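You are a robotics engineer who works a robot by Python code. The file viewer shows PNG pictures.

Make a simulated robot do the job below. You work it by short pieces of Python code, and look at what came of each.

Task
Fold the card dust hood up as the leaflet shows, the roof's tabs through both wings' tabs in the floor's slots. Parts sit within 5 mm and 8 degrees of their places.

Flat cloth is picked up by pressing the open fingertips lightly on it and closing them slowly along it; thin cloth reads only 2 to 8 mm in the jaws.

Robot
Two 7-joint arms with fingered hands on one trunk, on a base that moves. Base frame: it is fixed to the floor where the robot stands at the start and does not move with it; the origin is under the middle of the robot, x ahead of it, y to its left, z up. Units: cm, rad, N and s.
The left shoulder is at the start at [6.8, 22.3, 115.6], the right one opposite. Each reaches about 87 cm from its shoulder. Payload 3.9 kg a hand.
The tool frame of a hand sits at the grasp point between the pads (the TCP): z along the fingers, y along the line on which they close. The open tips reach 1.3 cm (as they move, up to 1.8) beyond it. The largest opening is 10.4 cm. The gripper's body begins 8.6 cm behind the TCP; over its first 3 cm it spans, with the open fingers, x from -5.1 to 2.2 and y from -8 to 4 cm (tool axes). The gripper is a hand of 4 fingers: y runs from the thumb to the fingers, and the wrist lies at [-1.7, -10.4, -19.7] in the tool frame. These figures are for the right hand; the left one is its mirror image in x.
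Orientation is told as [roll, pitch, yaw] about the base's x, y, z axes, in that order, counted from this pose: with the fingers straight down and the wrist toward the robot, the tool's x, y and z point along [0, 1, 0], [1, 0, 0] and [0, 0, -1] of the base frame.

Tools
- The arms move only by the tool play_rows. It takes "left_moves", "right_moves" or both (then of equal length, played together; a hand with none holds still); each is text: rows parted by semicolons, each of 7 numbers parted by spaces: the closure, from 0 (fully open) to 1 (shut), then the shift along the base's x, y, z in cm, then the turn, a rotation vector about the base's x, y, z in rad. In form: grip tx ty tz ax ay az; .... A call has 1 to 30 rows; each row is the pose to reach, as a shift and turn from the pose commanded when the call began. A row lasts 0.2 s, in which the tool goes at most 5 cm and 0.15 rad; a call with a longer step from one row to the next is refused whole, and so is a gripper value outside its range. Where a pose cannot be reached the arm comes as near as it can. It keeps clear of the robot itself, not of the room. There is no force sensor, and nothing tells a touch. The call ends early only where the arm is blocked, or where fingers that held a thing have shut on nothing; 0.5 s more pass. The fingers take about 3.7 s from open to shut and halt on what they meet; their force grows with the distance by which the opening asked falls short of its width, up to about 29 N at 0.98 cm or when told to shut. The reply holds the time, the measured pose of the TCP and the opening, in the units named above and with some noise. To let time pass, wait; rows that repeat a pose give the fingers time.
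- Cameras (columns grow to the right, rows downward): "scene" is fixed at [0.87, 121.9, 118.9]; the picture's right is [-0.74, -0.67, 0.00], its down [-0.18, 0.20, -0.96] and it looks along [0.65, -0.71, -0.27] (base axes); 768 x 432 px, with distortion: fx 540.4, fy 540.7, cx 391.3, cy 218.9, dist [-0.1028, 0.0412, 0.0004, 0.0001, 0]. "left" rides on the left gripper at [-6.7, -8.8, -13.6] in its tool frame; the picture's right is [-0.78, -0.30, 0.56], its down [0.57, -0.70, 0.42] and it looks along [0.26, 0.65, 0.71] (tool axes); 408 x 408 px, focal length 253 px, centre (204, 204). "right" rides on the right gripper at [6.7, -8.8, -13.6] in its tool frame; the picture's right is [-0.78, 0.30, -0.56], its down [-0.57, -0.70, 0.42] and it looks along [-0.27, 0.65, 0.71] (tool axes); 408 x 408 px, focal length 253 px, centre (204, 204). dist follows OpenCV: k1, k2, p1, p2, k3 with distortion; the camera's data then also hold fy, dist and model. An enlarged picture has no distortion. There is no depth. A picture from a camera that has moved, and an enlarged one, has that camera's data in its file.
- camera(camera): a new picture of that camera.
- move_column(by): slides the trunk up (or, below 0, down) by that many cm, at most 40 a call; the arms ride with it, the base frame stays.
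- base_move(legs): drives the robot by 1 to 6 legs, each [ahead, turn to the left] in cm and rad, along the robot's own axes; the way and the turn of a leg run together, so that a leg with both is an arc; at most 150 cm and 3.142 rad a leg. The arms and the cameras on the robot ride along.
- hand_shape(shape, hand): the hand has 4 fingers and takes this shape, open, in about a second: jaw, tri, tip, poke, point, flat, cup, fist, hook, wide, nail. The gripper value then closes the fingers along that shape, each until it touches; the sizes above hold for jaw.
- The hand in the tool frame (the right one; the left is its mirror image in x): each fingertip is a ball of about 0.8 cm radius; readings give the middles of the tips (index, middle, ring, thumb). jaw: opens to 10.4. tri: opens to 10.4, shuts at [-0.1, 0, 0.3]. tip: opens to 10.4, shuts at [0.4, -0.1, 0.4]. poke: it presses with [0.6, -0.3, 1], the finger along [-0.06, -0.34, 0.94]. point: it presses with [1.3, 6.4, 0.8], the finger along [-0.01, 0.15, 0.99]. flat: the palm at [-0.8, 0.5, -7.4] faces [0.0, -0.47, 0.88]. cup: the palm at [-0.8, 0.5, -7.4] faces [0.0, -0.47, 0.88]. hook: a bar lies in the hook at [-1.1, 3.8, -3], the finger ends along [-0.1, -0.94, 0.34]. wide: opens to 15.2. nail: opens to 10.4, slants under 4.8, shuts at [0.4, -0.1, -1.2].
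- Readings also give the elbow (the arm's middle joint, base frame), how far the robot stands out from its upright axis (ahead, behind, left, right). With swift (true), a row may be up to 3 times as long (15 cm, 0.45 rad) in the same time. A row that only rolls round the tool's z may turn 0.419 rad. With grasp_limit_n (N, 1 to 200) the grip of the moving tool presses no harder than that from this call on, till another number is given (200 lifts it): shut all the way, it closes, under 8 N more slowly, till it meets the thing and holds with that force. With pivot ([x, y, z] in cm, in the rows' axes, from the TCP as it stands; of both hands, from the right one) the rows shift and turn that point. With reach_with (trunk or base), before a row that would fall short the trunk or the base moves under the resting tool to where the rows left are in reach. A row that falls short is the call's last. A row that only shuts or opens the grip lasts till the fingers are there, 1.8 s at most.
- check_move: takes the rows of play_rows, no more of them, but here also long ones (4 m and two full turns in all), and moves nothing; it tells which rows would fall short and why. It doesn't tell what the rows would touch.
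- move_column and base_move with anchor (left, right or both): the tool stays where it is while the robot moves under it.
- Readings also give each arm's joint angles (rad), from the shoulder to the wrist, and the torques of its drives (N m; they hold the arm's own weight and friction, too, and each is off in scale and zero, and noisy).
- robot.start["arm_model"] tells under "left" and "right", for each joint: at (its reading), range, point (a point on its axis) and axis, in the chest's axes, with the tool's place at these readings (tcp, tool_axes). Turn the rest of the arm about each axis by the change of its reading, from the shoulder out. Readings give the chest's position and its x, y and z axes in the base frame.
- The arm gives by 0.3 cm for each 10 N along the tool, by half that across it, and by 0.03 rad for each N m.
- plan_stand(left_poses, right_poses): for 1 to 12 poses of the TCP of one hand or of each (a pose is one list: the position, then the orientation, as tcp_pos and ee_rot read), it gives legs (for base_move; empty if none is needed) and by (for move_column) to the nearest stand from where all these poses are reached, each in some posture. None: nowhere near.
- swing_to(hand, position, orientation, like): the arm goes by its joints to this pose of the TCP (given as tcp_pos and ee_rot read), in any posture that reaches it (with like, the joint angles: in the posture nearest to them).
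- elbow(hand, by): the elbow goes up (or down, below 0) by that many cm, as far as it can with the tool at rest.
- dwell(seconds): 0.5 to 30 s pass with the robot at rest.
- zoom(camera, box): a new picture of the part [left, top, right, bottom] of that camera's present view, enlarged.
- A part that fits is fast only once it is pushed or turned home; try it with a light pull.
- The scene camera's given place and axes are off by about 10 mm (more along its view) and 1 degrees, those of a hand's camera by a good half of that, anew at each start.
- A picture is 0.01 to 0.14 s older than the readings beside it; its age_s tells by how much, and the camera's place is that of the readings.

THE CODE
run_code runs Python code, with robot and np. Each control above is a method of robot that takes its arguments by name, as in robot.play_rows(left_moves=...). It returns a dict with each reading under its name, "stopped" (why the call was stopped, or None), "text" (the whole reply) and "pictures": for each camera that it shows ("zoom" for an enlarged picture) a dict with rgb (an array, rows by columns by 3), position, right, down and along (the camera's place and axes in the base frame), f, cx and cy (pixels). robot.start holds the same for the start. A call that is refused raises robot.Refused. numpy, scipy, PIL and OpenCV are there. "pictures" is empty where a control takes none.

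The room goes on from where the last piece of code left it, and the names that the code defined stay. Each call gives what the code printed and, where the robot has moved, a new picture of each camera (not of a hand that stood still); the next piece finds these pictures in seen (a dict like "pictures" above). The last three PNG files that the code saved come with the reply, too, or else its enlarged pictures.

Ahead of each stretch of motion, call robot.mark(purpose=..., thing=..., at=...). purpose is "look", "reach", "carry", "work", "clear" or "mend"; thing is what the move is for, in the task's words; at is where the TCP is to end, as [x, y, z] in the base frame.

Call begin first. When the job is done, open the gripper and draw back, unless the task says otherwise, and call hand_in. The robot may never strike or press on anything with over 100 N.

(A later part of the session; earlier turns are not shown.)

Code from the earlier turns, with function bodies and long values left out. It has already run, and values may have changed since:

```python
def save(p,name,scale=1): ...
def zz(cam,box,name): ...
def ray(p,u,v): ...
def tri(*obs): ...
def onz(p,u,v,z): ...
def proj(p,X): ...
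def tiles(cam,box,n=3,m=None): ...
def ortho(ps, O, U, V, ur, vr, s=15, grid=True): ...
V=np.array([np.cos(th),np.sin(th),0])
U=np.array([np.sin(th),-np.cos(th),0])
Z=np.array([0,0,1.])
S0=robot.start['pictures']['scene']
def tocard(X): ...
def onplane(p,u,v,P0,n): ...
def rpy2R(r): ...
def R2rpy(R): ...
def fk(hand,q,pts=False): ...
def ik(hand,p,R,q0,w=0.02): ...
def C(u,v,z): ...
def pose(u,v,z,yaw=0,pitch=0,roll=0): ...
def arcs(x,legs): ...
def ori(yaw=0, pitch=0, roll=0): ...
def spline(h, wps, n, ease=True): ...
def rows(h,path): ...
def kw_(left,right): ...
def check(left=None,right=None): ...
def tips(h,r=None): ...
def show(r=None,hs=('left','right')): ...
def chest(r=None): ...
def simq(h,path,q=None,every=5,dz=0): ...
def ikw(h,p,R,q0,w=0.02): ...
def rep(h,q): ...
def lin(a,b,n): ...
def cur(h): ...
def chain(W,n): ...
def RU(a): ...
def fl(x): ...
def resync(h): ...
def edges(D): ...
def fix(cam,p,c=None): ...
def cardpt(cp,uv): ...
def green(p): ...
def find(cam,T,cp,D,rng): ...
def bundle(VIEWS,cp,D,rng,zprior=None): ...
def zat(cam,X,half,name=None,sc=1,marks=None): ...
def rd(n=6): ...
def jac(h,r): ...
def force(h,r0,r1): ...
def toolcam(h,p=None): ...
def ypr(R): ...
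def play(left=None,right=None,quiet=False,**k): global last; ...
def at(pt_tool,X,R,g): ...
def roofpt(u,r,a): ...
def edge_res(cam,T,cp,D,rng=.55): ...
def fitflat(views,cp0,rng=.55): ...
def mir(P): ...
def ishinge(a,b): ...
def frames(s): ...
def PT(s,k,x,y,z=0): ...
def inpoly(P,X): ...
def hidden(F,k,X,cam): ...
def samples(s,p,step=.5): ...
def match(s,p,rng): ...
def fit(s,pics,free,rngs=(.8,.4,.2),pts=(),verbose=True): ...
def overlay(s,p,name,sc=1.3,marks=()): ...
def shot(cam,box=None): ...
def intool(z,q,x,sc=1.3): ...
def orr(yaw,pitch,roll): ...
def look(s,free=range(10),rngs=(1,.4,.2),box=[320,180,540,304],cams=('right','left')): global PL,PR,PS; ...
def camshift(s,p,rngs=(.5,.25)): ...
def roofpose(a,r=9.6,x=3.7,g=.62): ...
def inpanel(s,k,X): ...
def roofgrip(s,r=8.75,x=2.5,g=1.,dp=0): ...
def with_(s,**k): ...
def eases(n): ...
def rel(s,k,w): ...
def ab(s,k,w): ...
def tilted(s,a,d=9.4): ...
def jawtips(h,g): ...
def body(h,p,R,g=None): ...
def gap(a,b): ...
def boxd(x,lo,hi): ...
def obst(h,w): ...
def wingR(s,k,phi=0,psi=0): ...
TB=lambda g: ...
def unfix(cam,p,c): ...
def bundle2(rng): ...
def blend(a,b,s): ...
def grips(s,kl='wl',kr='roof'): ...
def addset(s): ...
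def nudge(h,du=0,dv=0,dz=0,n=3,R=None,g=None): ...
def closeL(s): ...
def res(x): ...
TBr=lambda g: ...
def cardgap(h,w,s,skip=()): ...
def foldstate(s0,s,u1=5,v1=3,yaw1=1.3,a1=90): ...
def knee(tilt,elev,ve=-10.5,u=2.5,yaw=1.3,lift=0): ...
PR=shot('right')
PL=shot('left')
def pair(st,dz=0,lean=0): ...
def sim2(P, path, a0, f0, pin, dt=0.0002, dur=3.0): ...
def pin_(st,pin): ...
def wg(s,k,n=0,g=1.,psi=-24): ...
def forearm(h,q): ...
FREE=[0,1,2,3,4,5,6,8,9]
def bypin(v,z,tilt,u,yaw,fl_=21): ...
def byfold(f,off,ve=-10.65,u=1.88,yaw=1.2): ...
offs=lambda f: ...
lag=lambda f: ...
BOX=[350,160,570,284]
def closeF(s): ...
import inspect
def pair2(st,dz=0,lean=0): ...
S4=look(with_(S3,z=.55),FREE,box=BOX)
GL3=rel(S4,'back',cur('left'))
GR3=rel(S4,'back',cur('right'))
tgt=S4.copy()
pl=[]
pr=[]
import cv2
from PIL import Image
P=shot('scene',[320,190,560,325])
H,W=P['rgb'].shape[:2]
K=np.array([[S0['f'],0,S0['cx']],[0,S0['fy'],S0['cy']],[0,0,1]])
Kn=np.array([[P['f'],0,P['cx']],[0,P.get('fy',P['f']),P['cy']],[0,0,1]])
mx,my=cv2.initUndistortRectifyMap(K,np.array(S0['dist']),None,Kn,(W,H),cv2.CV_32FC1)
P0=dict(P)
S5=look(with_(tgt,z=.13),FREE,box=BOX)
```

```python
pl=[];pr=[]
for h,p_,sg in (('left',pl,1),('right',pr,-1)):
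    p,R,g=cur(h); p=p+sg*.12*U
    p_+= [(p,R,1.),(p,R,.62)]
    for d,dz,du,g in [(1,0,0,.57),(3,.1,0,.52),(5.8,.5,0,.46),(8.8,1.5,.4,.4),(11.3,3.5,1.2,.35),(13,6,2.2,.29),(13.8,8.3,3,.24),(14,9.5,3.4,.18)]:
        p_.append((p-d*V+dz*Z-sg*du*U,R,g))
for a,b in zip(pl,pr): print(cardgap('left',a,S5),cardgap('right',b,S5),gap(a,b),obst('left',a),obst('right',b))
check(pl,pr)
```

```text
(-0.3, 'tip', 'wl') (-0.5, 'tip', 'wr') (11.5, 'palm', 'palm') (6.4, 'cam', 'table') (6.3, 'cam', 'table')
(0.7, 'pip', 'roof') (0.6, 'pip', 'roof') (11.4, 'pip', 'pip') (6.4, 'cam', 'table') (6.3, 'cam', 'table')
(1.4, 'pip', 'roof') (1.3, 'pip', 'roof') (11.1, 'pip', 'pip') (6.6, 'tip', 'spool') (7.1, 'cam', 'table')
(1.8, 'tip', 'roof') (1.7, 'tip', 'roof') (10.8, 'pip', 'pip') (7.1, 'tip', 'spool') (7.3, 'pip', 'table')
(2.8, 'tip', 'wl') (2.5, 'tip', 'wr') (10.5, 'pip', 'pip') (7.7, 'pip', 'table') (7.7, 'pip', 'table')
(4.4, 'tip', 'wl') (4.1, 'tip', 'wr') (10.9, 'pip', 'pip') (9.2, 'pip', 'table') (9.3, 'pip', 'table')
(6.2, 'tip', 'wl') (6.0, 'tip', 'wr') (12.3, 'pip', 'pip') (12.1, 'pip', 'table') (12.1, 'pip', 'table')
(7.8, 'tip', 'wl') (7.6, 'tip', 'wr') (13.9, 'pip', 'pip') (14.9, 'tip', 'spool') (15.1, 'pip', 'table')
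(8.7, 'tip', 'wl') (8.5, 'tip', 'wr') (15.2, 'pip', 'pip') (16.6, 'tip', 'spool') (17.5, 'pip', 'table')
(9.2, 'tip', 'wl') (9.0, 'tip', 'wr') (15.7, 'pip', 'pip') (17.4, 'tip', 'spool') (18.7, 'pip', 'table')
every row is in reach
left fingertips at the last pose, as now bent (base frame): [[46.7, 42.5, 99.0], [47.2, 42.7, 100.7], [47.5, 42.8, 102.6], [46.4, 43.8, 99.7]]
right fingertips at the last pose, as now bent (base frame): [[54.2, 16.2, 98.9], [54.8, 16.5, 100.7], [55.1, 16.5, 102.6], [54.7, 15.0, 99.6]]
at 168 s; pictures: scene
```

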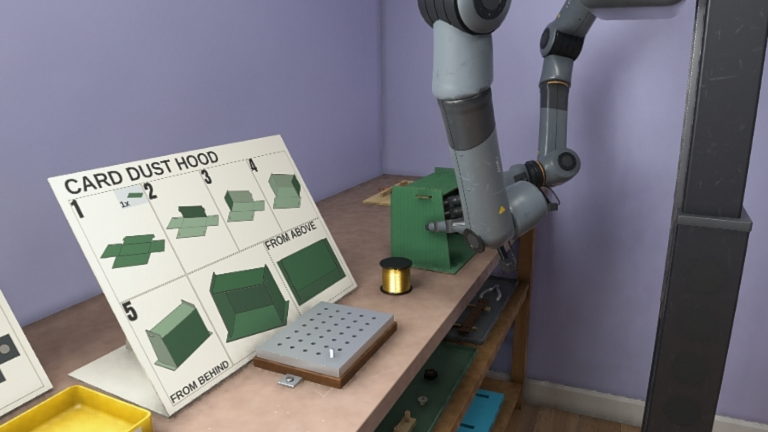

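```python
robot.mark(purpose='clear',thing='card dust hood',at=fl(pr[-1][0]))
r=play(pl[:2],pr[:2])
S6=look(S5,FREE,box=BOX); print(np.round(S6,2)); grips(S6,kr='wr')
closeF(S6)
```

```text
t 170.2 stopped None chest z 145.63
left tcp [-10.93  -8.46   8.25] cmd [-10.91  -8.45   8.16] ypr [-89.87   0.    72.14] rot err [-0.13  0.18  0.12] w 3.8 g 0.62
   tips [[-0.94, 2.69, 0.43], [1.03, 2.71, 0.36], [3.2, 2.82, -0.08], [0.04, -2.94, 0.32]] index [-8.24 -8.33  7.22] thumb [-13.88  -8.15   8.19]
   q [0.59, 0.838, -2.084, 1.389, -1.555, -1.161, 1.368] tau [7.98, 5.35, 2.16, 3.04, -0.39, -0.9, 0.06] elbow [-36.89 -22.62  45.96]
right tcp [11.29 -8.54  8.16] cmd [11.19 -8.4   8.19] ypr [ 90.44  -0.34 -72.65] rot err [ 0.34 -0.22  0.43] w 4.03 g 0.62
   tips [[0.86, 2.74, 0.41], [-1.13, 2.84, 0.4], [-3.22, 2.79, 0.07], [0.07, -2.75, 0.22]] index [ 8.54 -8.43  7.23] thumb [14.03 -8.33  8.01]
   q [0.602, 0.682, -2.073, 1.368, -1.468, -1.126, 1.255] tau [7.04, 2.92, 2.46, 4.1, -0.25, -0.93, -0.04] elbow [ 41.09 -22.24  43.86]
left by camera [-10.9   -8.42   8.24] [-89.89   0.11  72.08]
right by camera [11.35 -8.55  8.28] [ 90.41  -0.33 -72.67]
state [-0.02  0.28  0.12  0.   90.05 -0.   90.25 90.   89.56 89.57] {'floor': (194, 0.03), 'roof': (30, 0.022), 'wl': (69, 0.026), 'wr': (50, 0.009)}
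[-0.02  0.28  0.12  0.   90.05 -0.   90.25 90.   89.56 89.57]
left [array([-19.55,   7.1 ,   2.87]), array([-19.  ,   8.99,   2.89]), array([-18.75,  11.19,   3.  ]), array([-19.4 ,   8.08,  -2.76])] cmd tcp [-19.72   8.05   0.18] y axis [ 0.01 -0.    1.  ]
right [array([19.69,  7.23,  2.45]), array([19.11,  9.14,  2.53]), array([18.8 , 11.23,  2.47]), array([19.64,  8.01, -3.05])] cmd tcp [19.67  8.08 -0.14] y axis [-0.    0.01  1.  ]
at 170 s; pictures: scene, right, left, a.png, b.png, c.png
```

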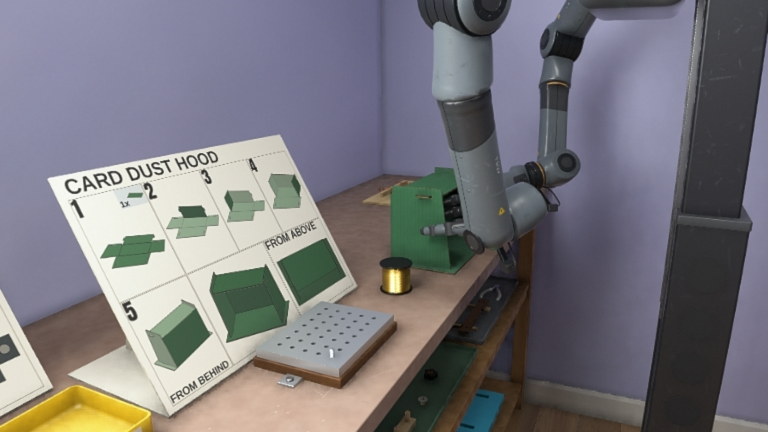

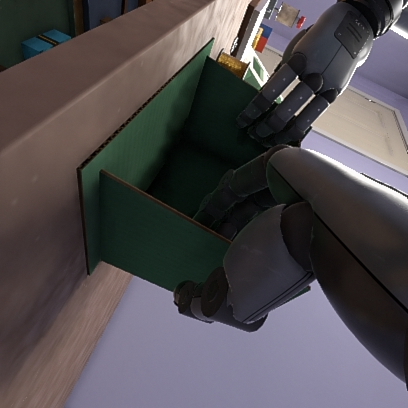

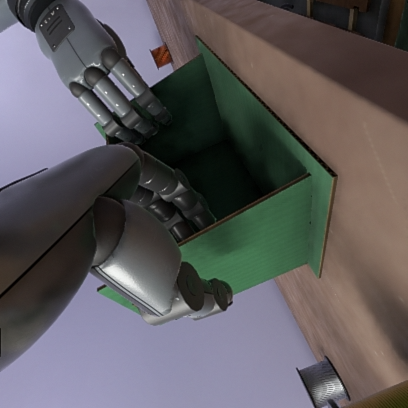

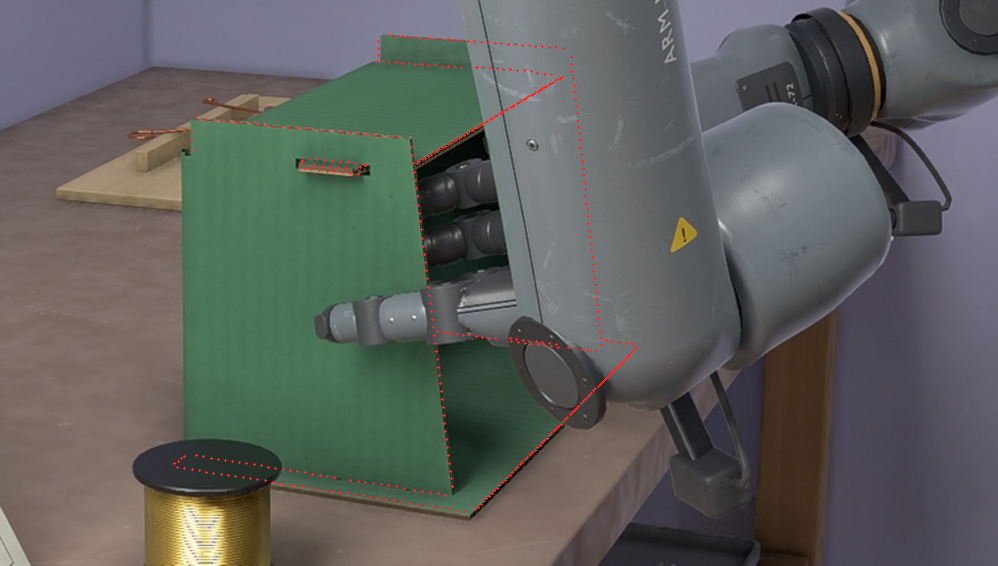

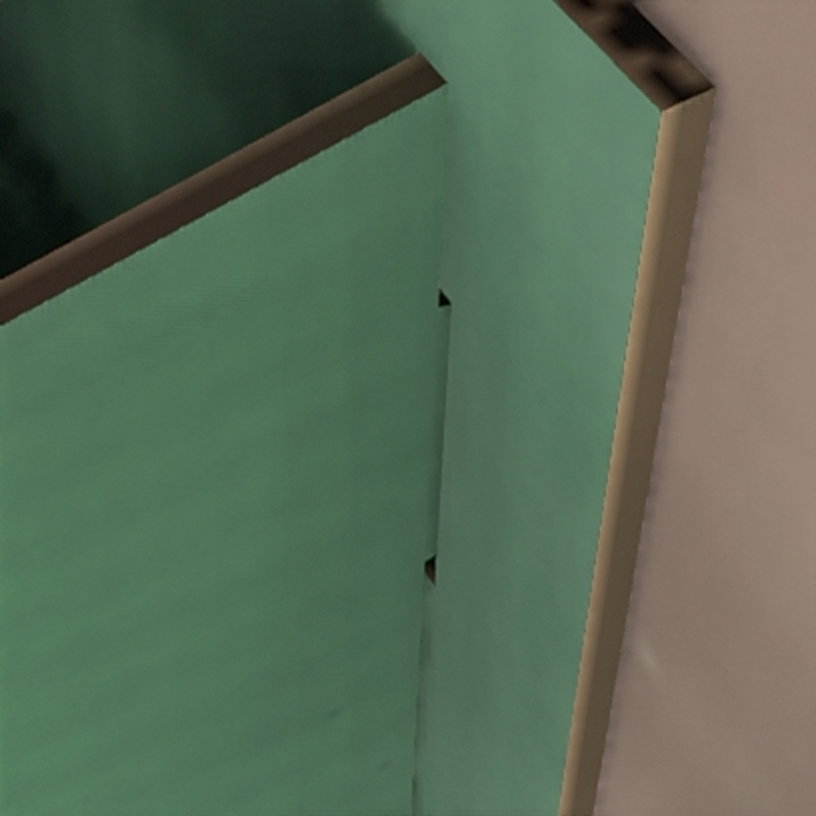

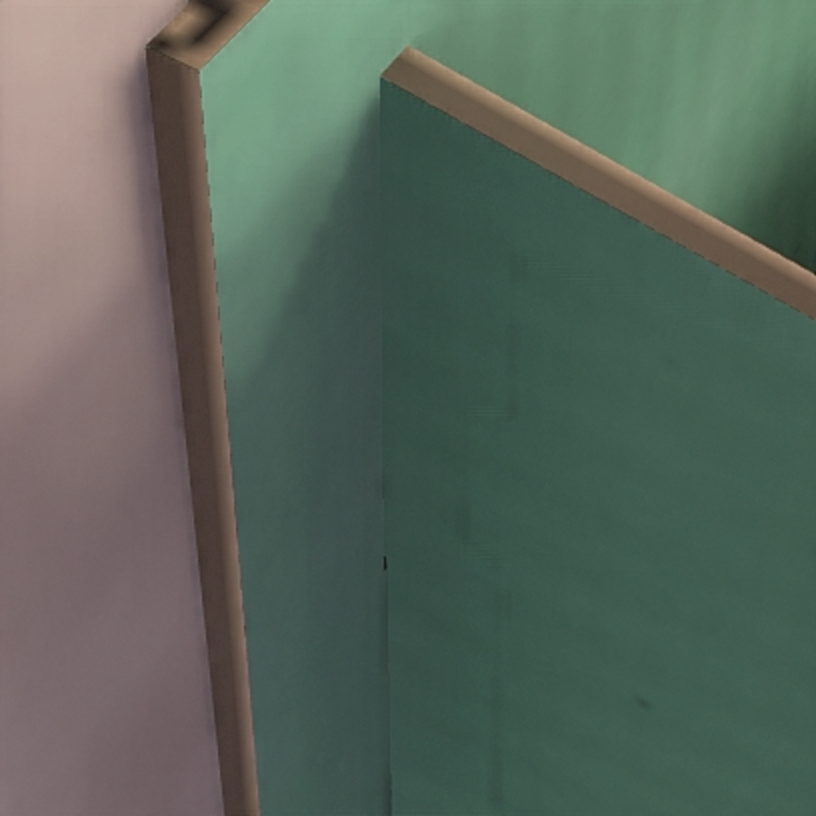

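```python
zat('right',PT(S6,'floor',-11,-9,.2),25,'b.png',2); zat('left',PT(S6,'floor',11,-9,.2),25,'c.png',2); zat('scene',PT(S6,'roof',0,19,0),45,'a.png',2)
```

```text
at 170 s; pictures: b.png, c.png, a.png
```

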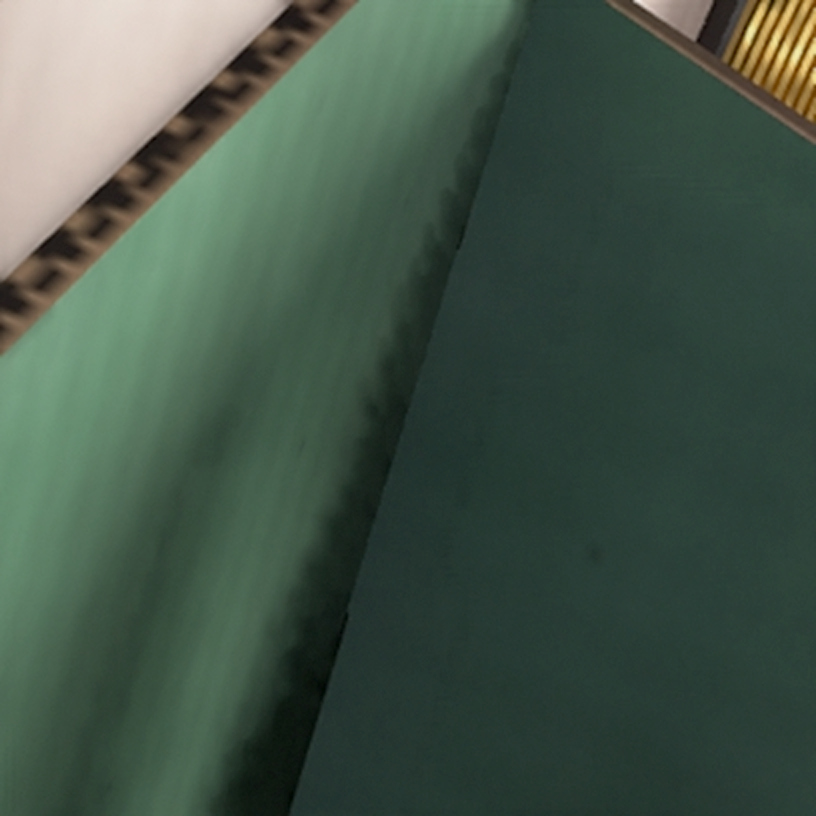

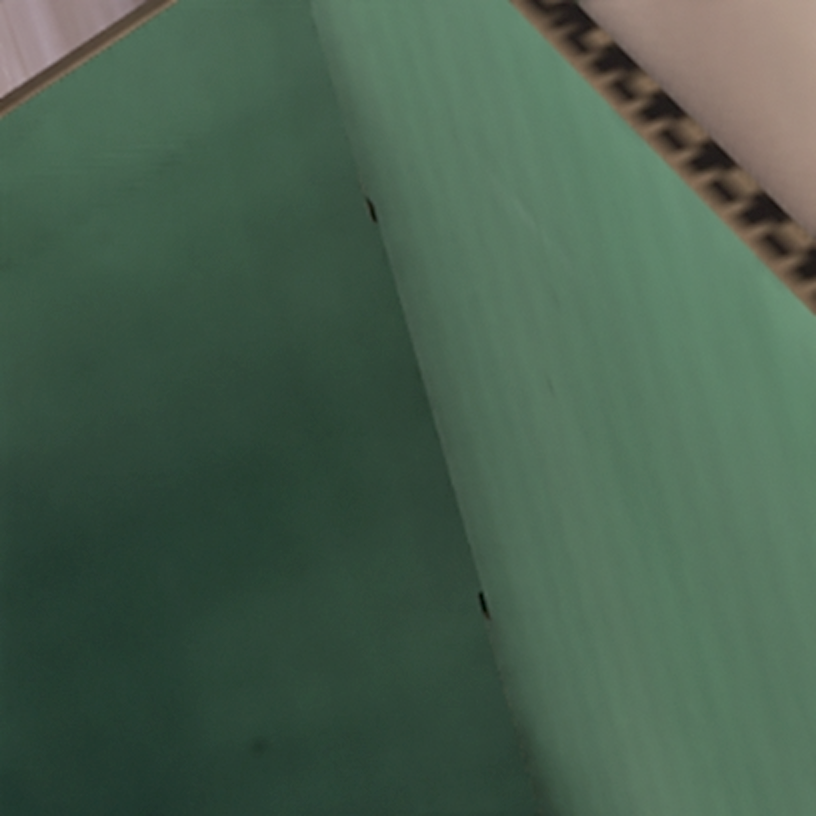

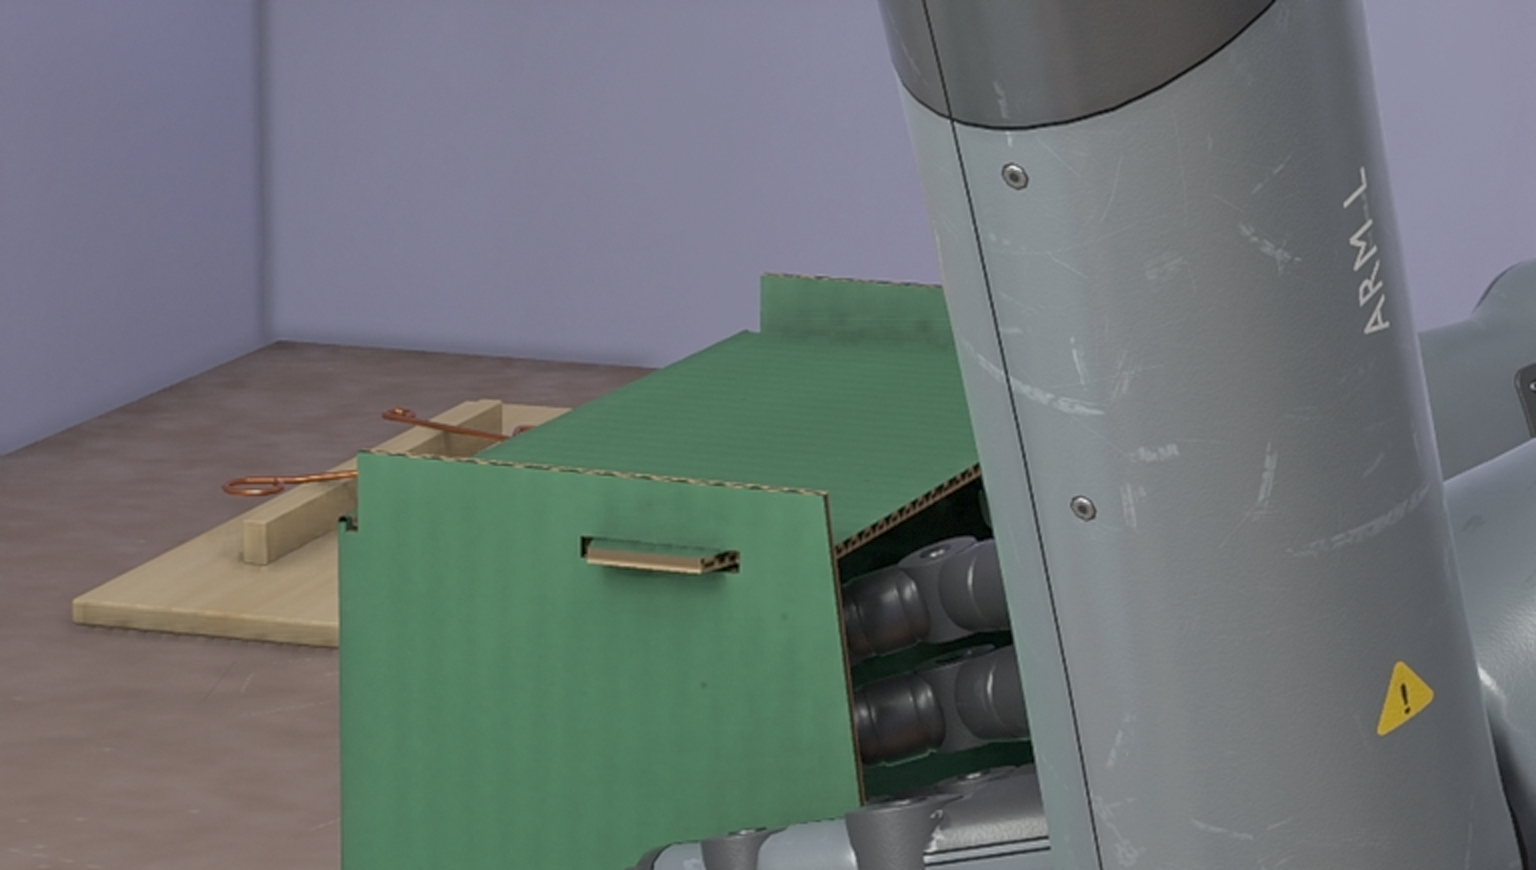

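```python
gs=[.55,.48,.4,.32,.24,.16,.08,0]
ql=[(p,R,g) for (p,R,_),g in zip(pl[2:],gs)]; qr=[(p,R,g) for (p,R,_),g in zip(pr[2:],gs)]
print([ (gap(a,b)[0],obst('left',a)[0],cardgap('left',a,S6)[0],cardgap('right',b,S6)[0]) for a,b in zip(ql,qr)])
r=play(ql,qr)
S7=look(S6,range(10),box=BOX); print(np.round(S7,2))
overlay(S7,PL,'b.png',2); overlay(S7,PR,'c.png',2)
```

```text
[(11.0, 6.5, 1.4, 1.4), (10.6, 6.9, 1.8, 1.8), (10.1, 7.7, 3.1, 2.9), (10.5, 9.2, 4.7, 4.5), (11.6, 12.1, 6.5, 6.3), (13.2, 14.7, 8.0, 7.8), (14.3, 16.5, 8.9, 8.8), (14.7, 17.3, 9.4, 9.3)]
t 172.2 stopped None chest z 145.58
left tcp [-14.25 -22.55  17.65] cmd [-14.31 -22.45  17.66] ypr [-89.87   0.    72.02] rot err [-0.16  0.29  0.12] w 10.13 g 0.0
   tips [[-1.24, 5.61, 0.33], [1.11, 5.96, 0.36], [3.54, 5.88, -0.06], [-0.02, -6.04, 0.13]] index [ -8.64 -22.6   16.37] thumb [-20.29 -22.44  17.59]
   q [0.454, 1.161, -2.175, 1.836, -1.74, -1.307, 1.117] tau [3.0, 6.68, -0.57, 4.28, -0.91, -0.84, 0.05] elbow [-43.51 -28.39  51.15]
right tcp [ 14.51 -22.46  17.61] cmd [ 14.59 -22.4   17.69] ypr [ 90.44  -0.34 -72.65] rot err [ 0.34 -0.22  0.43] w 9.72 g 0.0
   tips [[1.18, 5.53, 0.41], [-1.03, 5.84, 0.35], [-3.57, 5.89, 0.08], [0.01, -5.96, 0.1]] index [  8.97 -22.47  16.39] thumb [ 20.47 -22.33  17.53]
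   q [0.48, 0.967, -2.182, 1.841, -1.609, -1.297, 0.956] tau [2.27, 4.69, 0.24, 6.07, -0.75, -0.8, -0.02] elbow [ 47.83 -27.58  47.12]
left by camera [-14.36 -22.49  17.71] [-89.8    0.06  72.1 ]
right by camera [ 14.56 -22.5   17.64] [ 90.4   -0.26 -72.62]
state [ 0.06  0.35  0.1  -0.29 90.25  0.05 89.92 89.71 90.03 89.43] {'floor': (234, 0.039), 'roof': (89, 0.03), 'wl': (132, 0.121), 'wr': (175, 0.03)}
[ 0.06  0.35  0.1  -0.29 90.25  0.05 89.92 89.71 90.03 89.43]
at 173 s; pictures: scene, right, left, a.png, b.png, c.png
```

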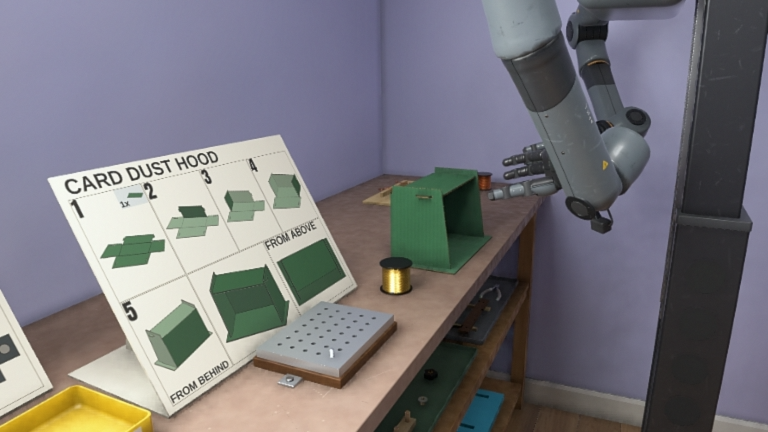

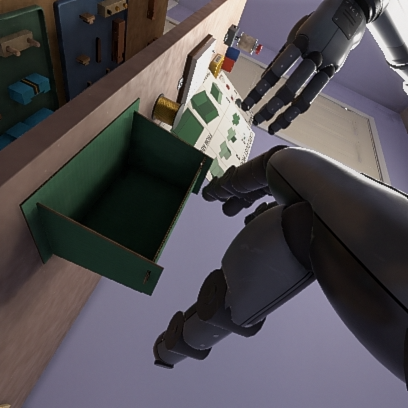

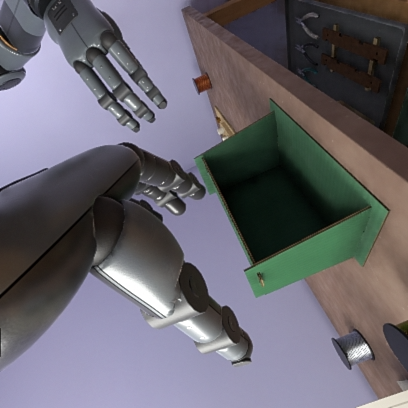

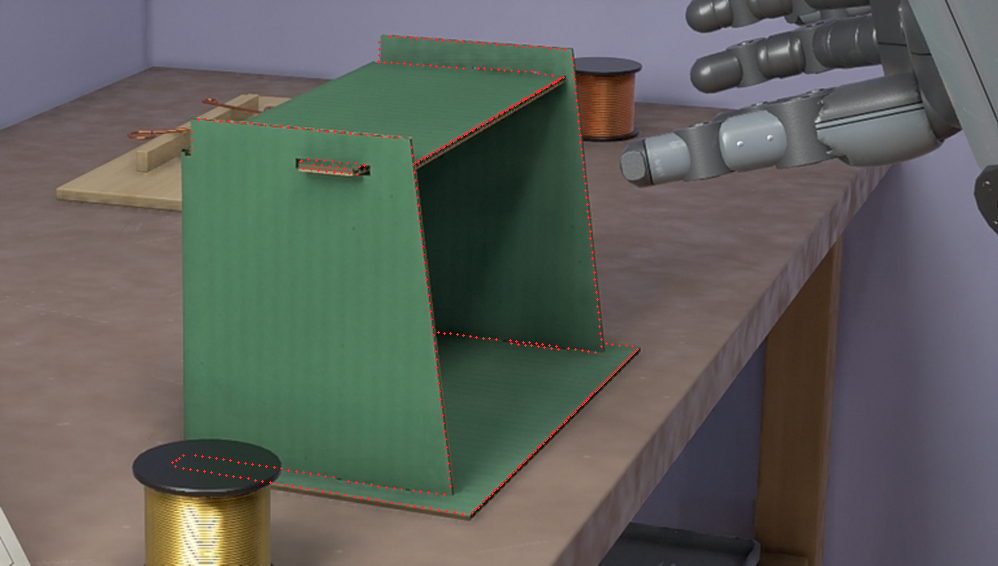

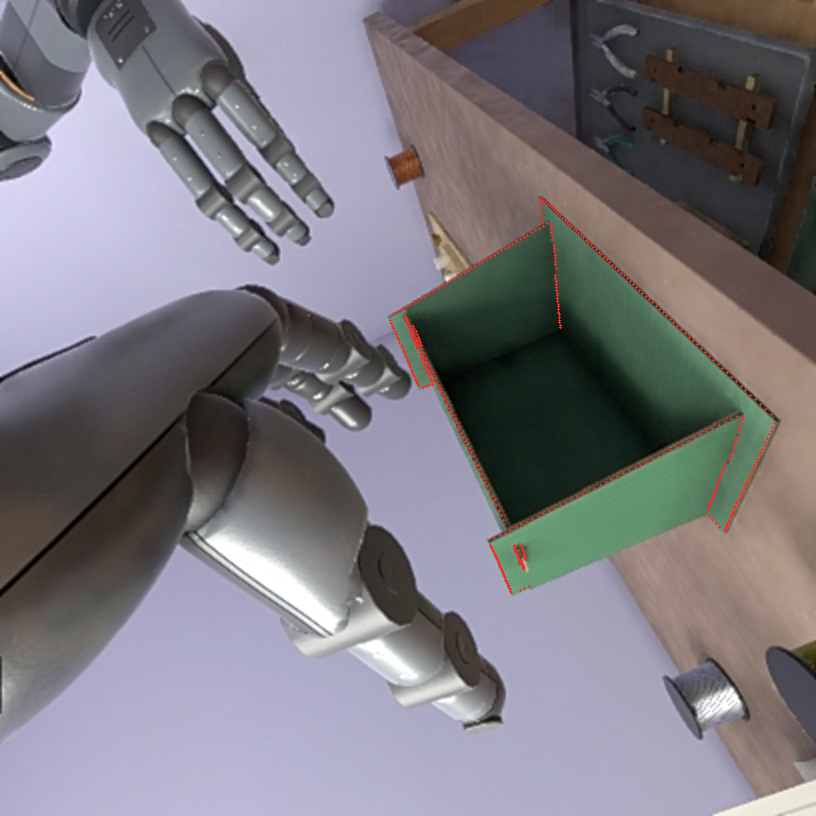

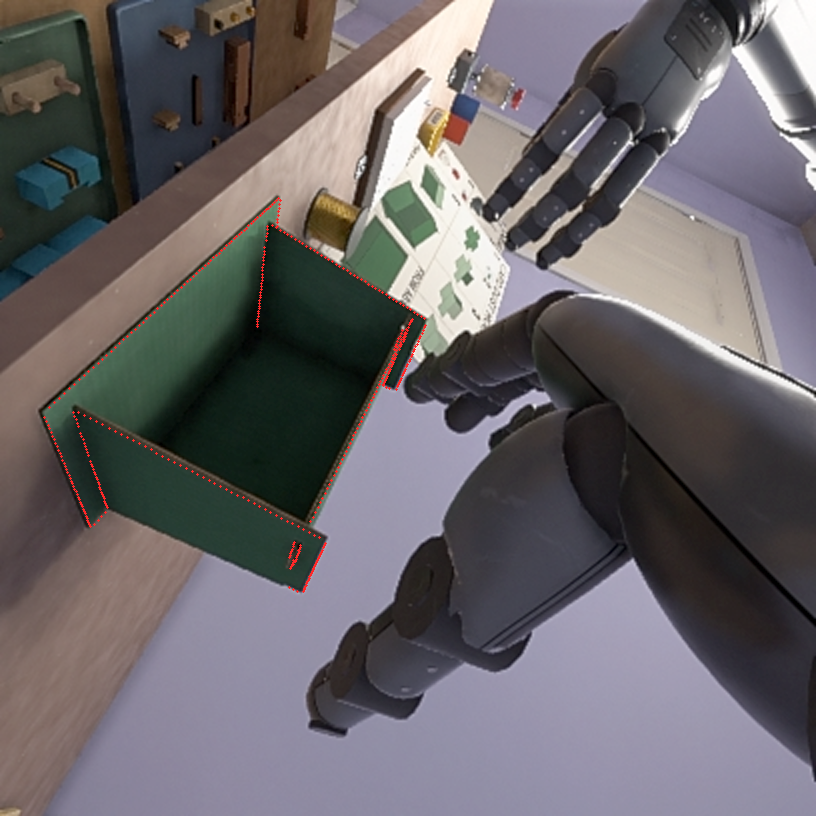

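```python
robot.dwell(seconds=4)
S8=look(S7,range(10),box=BOX); print(np.round(S8,2))
zat('left',PT(S8,'roof',-11,21,0),30,'b.png',2); zat('right',PT(S8,'roof',11,21,0),30,'c.png',2)
Image.fromarray(shot('scene',[40,110,520,420])['rgb'].astype(np.uint8)).resize((1400,904)).save('a.png')
```

```text
state [ 0.04  0.34  0.09 -0.28 90.26  0.05 90.02 89.62 90.06 89.41] {'floor': (234, 0.035), 'roof': (88, 0.024), 'wl': (130, 0.125), 'wr': (175, 0.036)}
[ 0.04  0.34  0.09 -0.28 90.26  0.05 90.02 89.62 90.06 89.41]
at 180 s; pictures: scene, b.png, c.png, a.png
```

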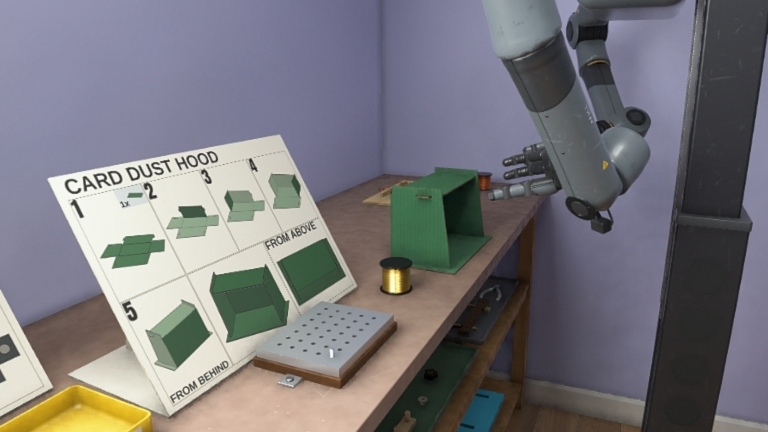

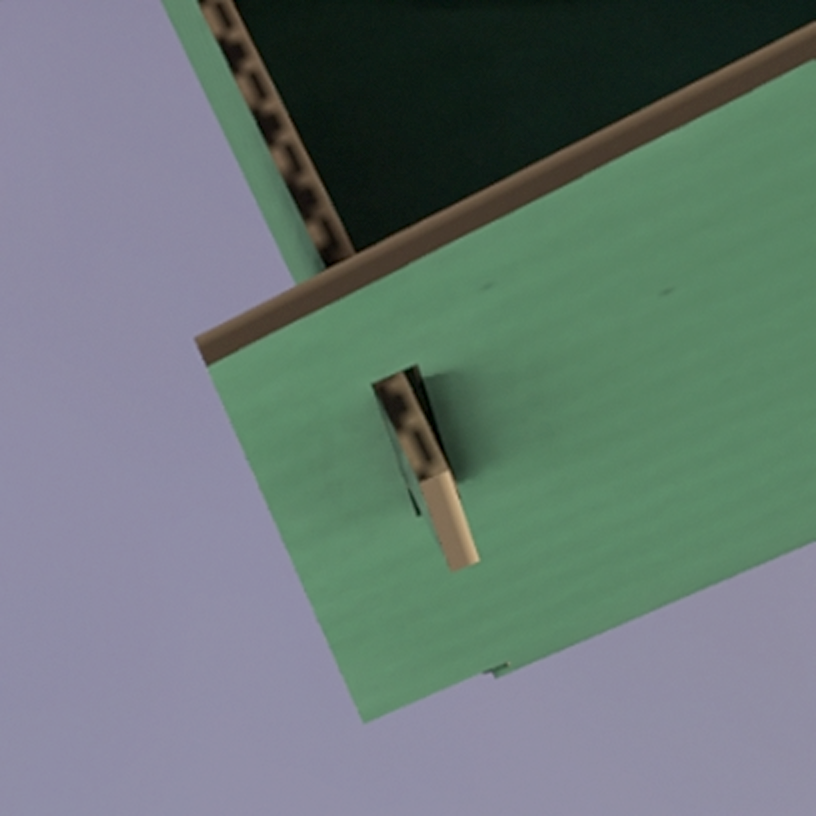

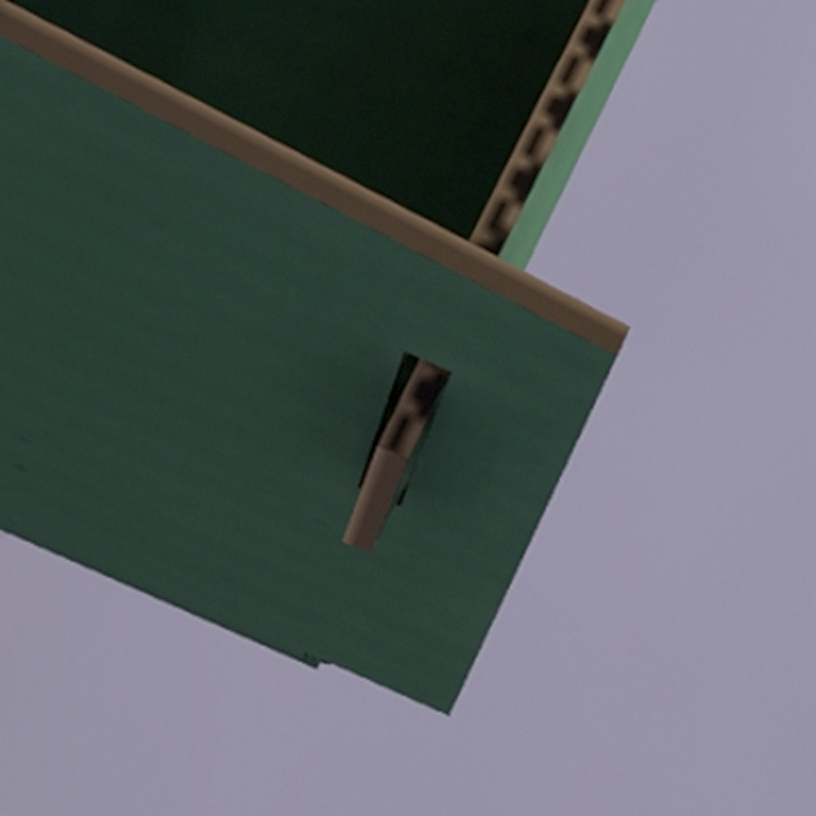

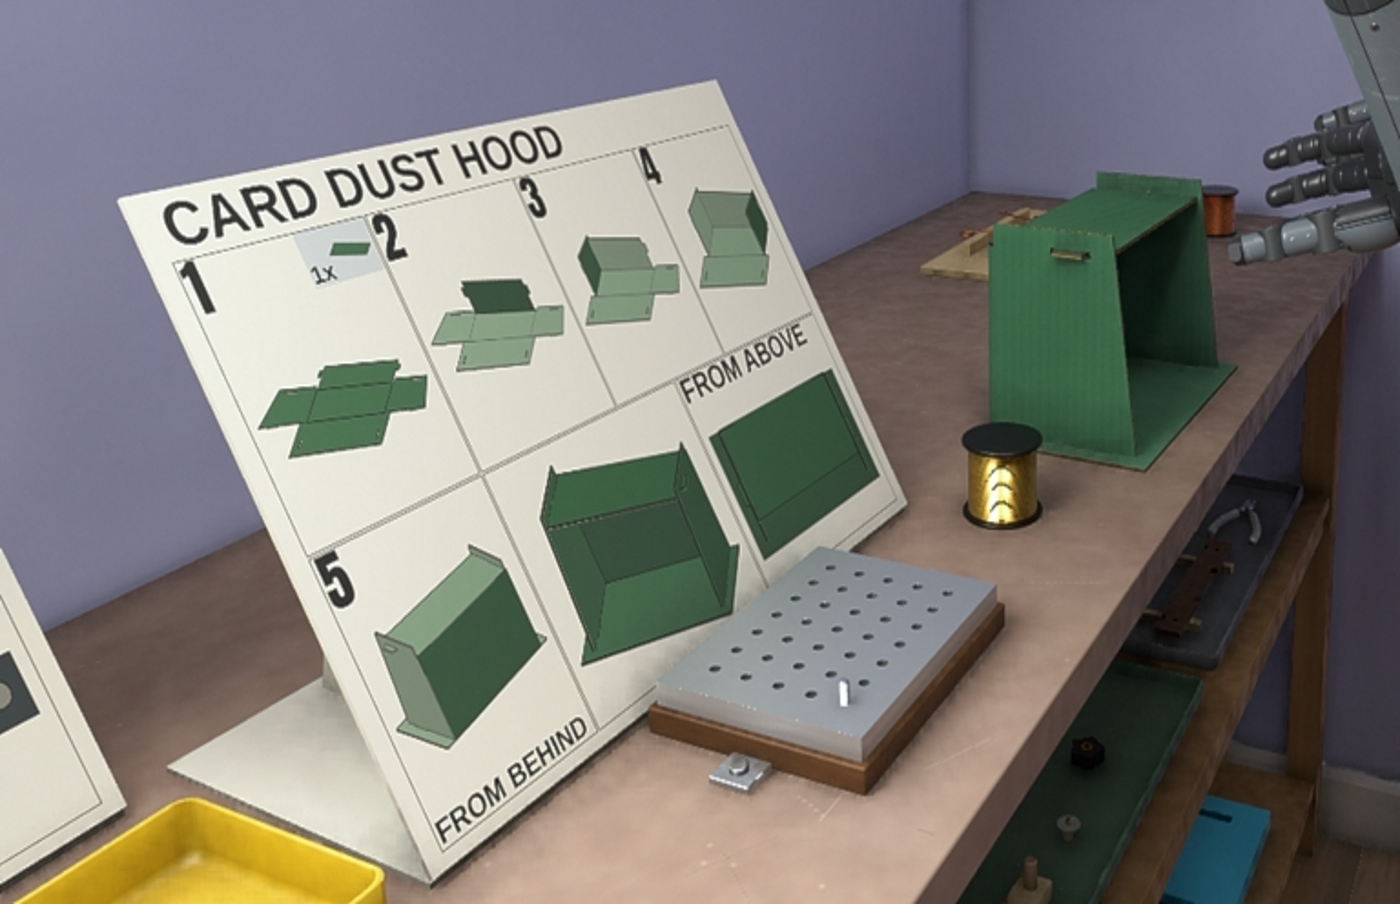

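```python
A=robot.start['pictures']['scene']['rgb'].astype(np.uint8); B=robot.camera(camera='scene')['pictures']['scene']['rgb'].astype(np.uint8)
D=np.clip(np.abs(A.astype(int)-B.astype(int))*3,0,255).astype(np.uint8)
Image.fromarray(np.vstack([A,B,D])).save('a.png')
```

```text
at 182 s; pictures: a.png
```

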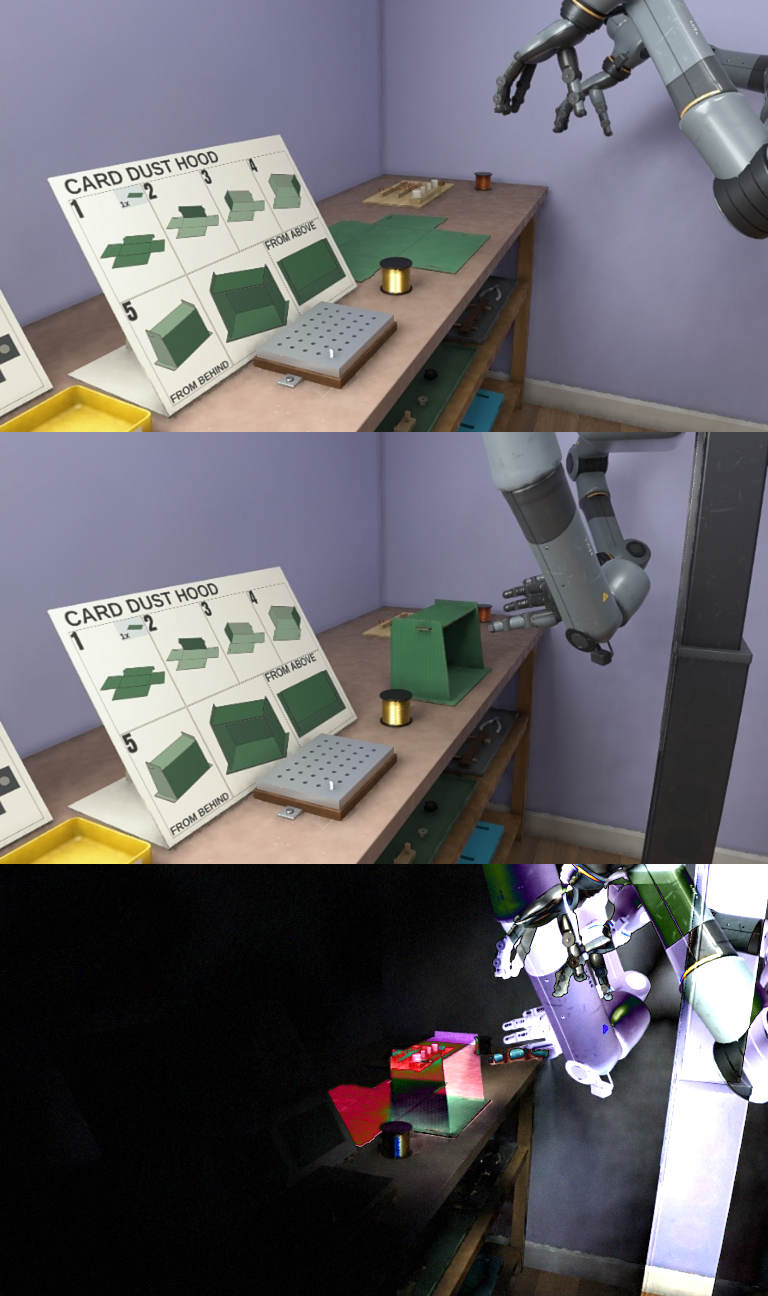

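Request:
hand_in()

```text
Handed in.
```

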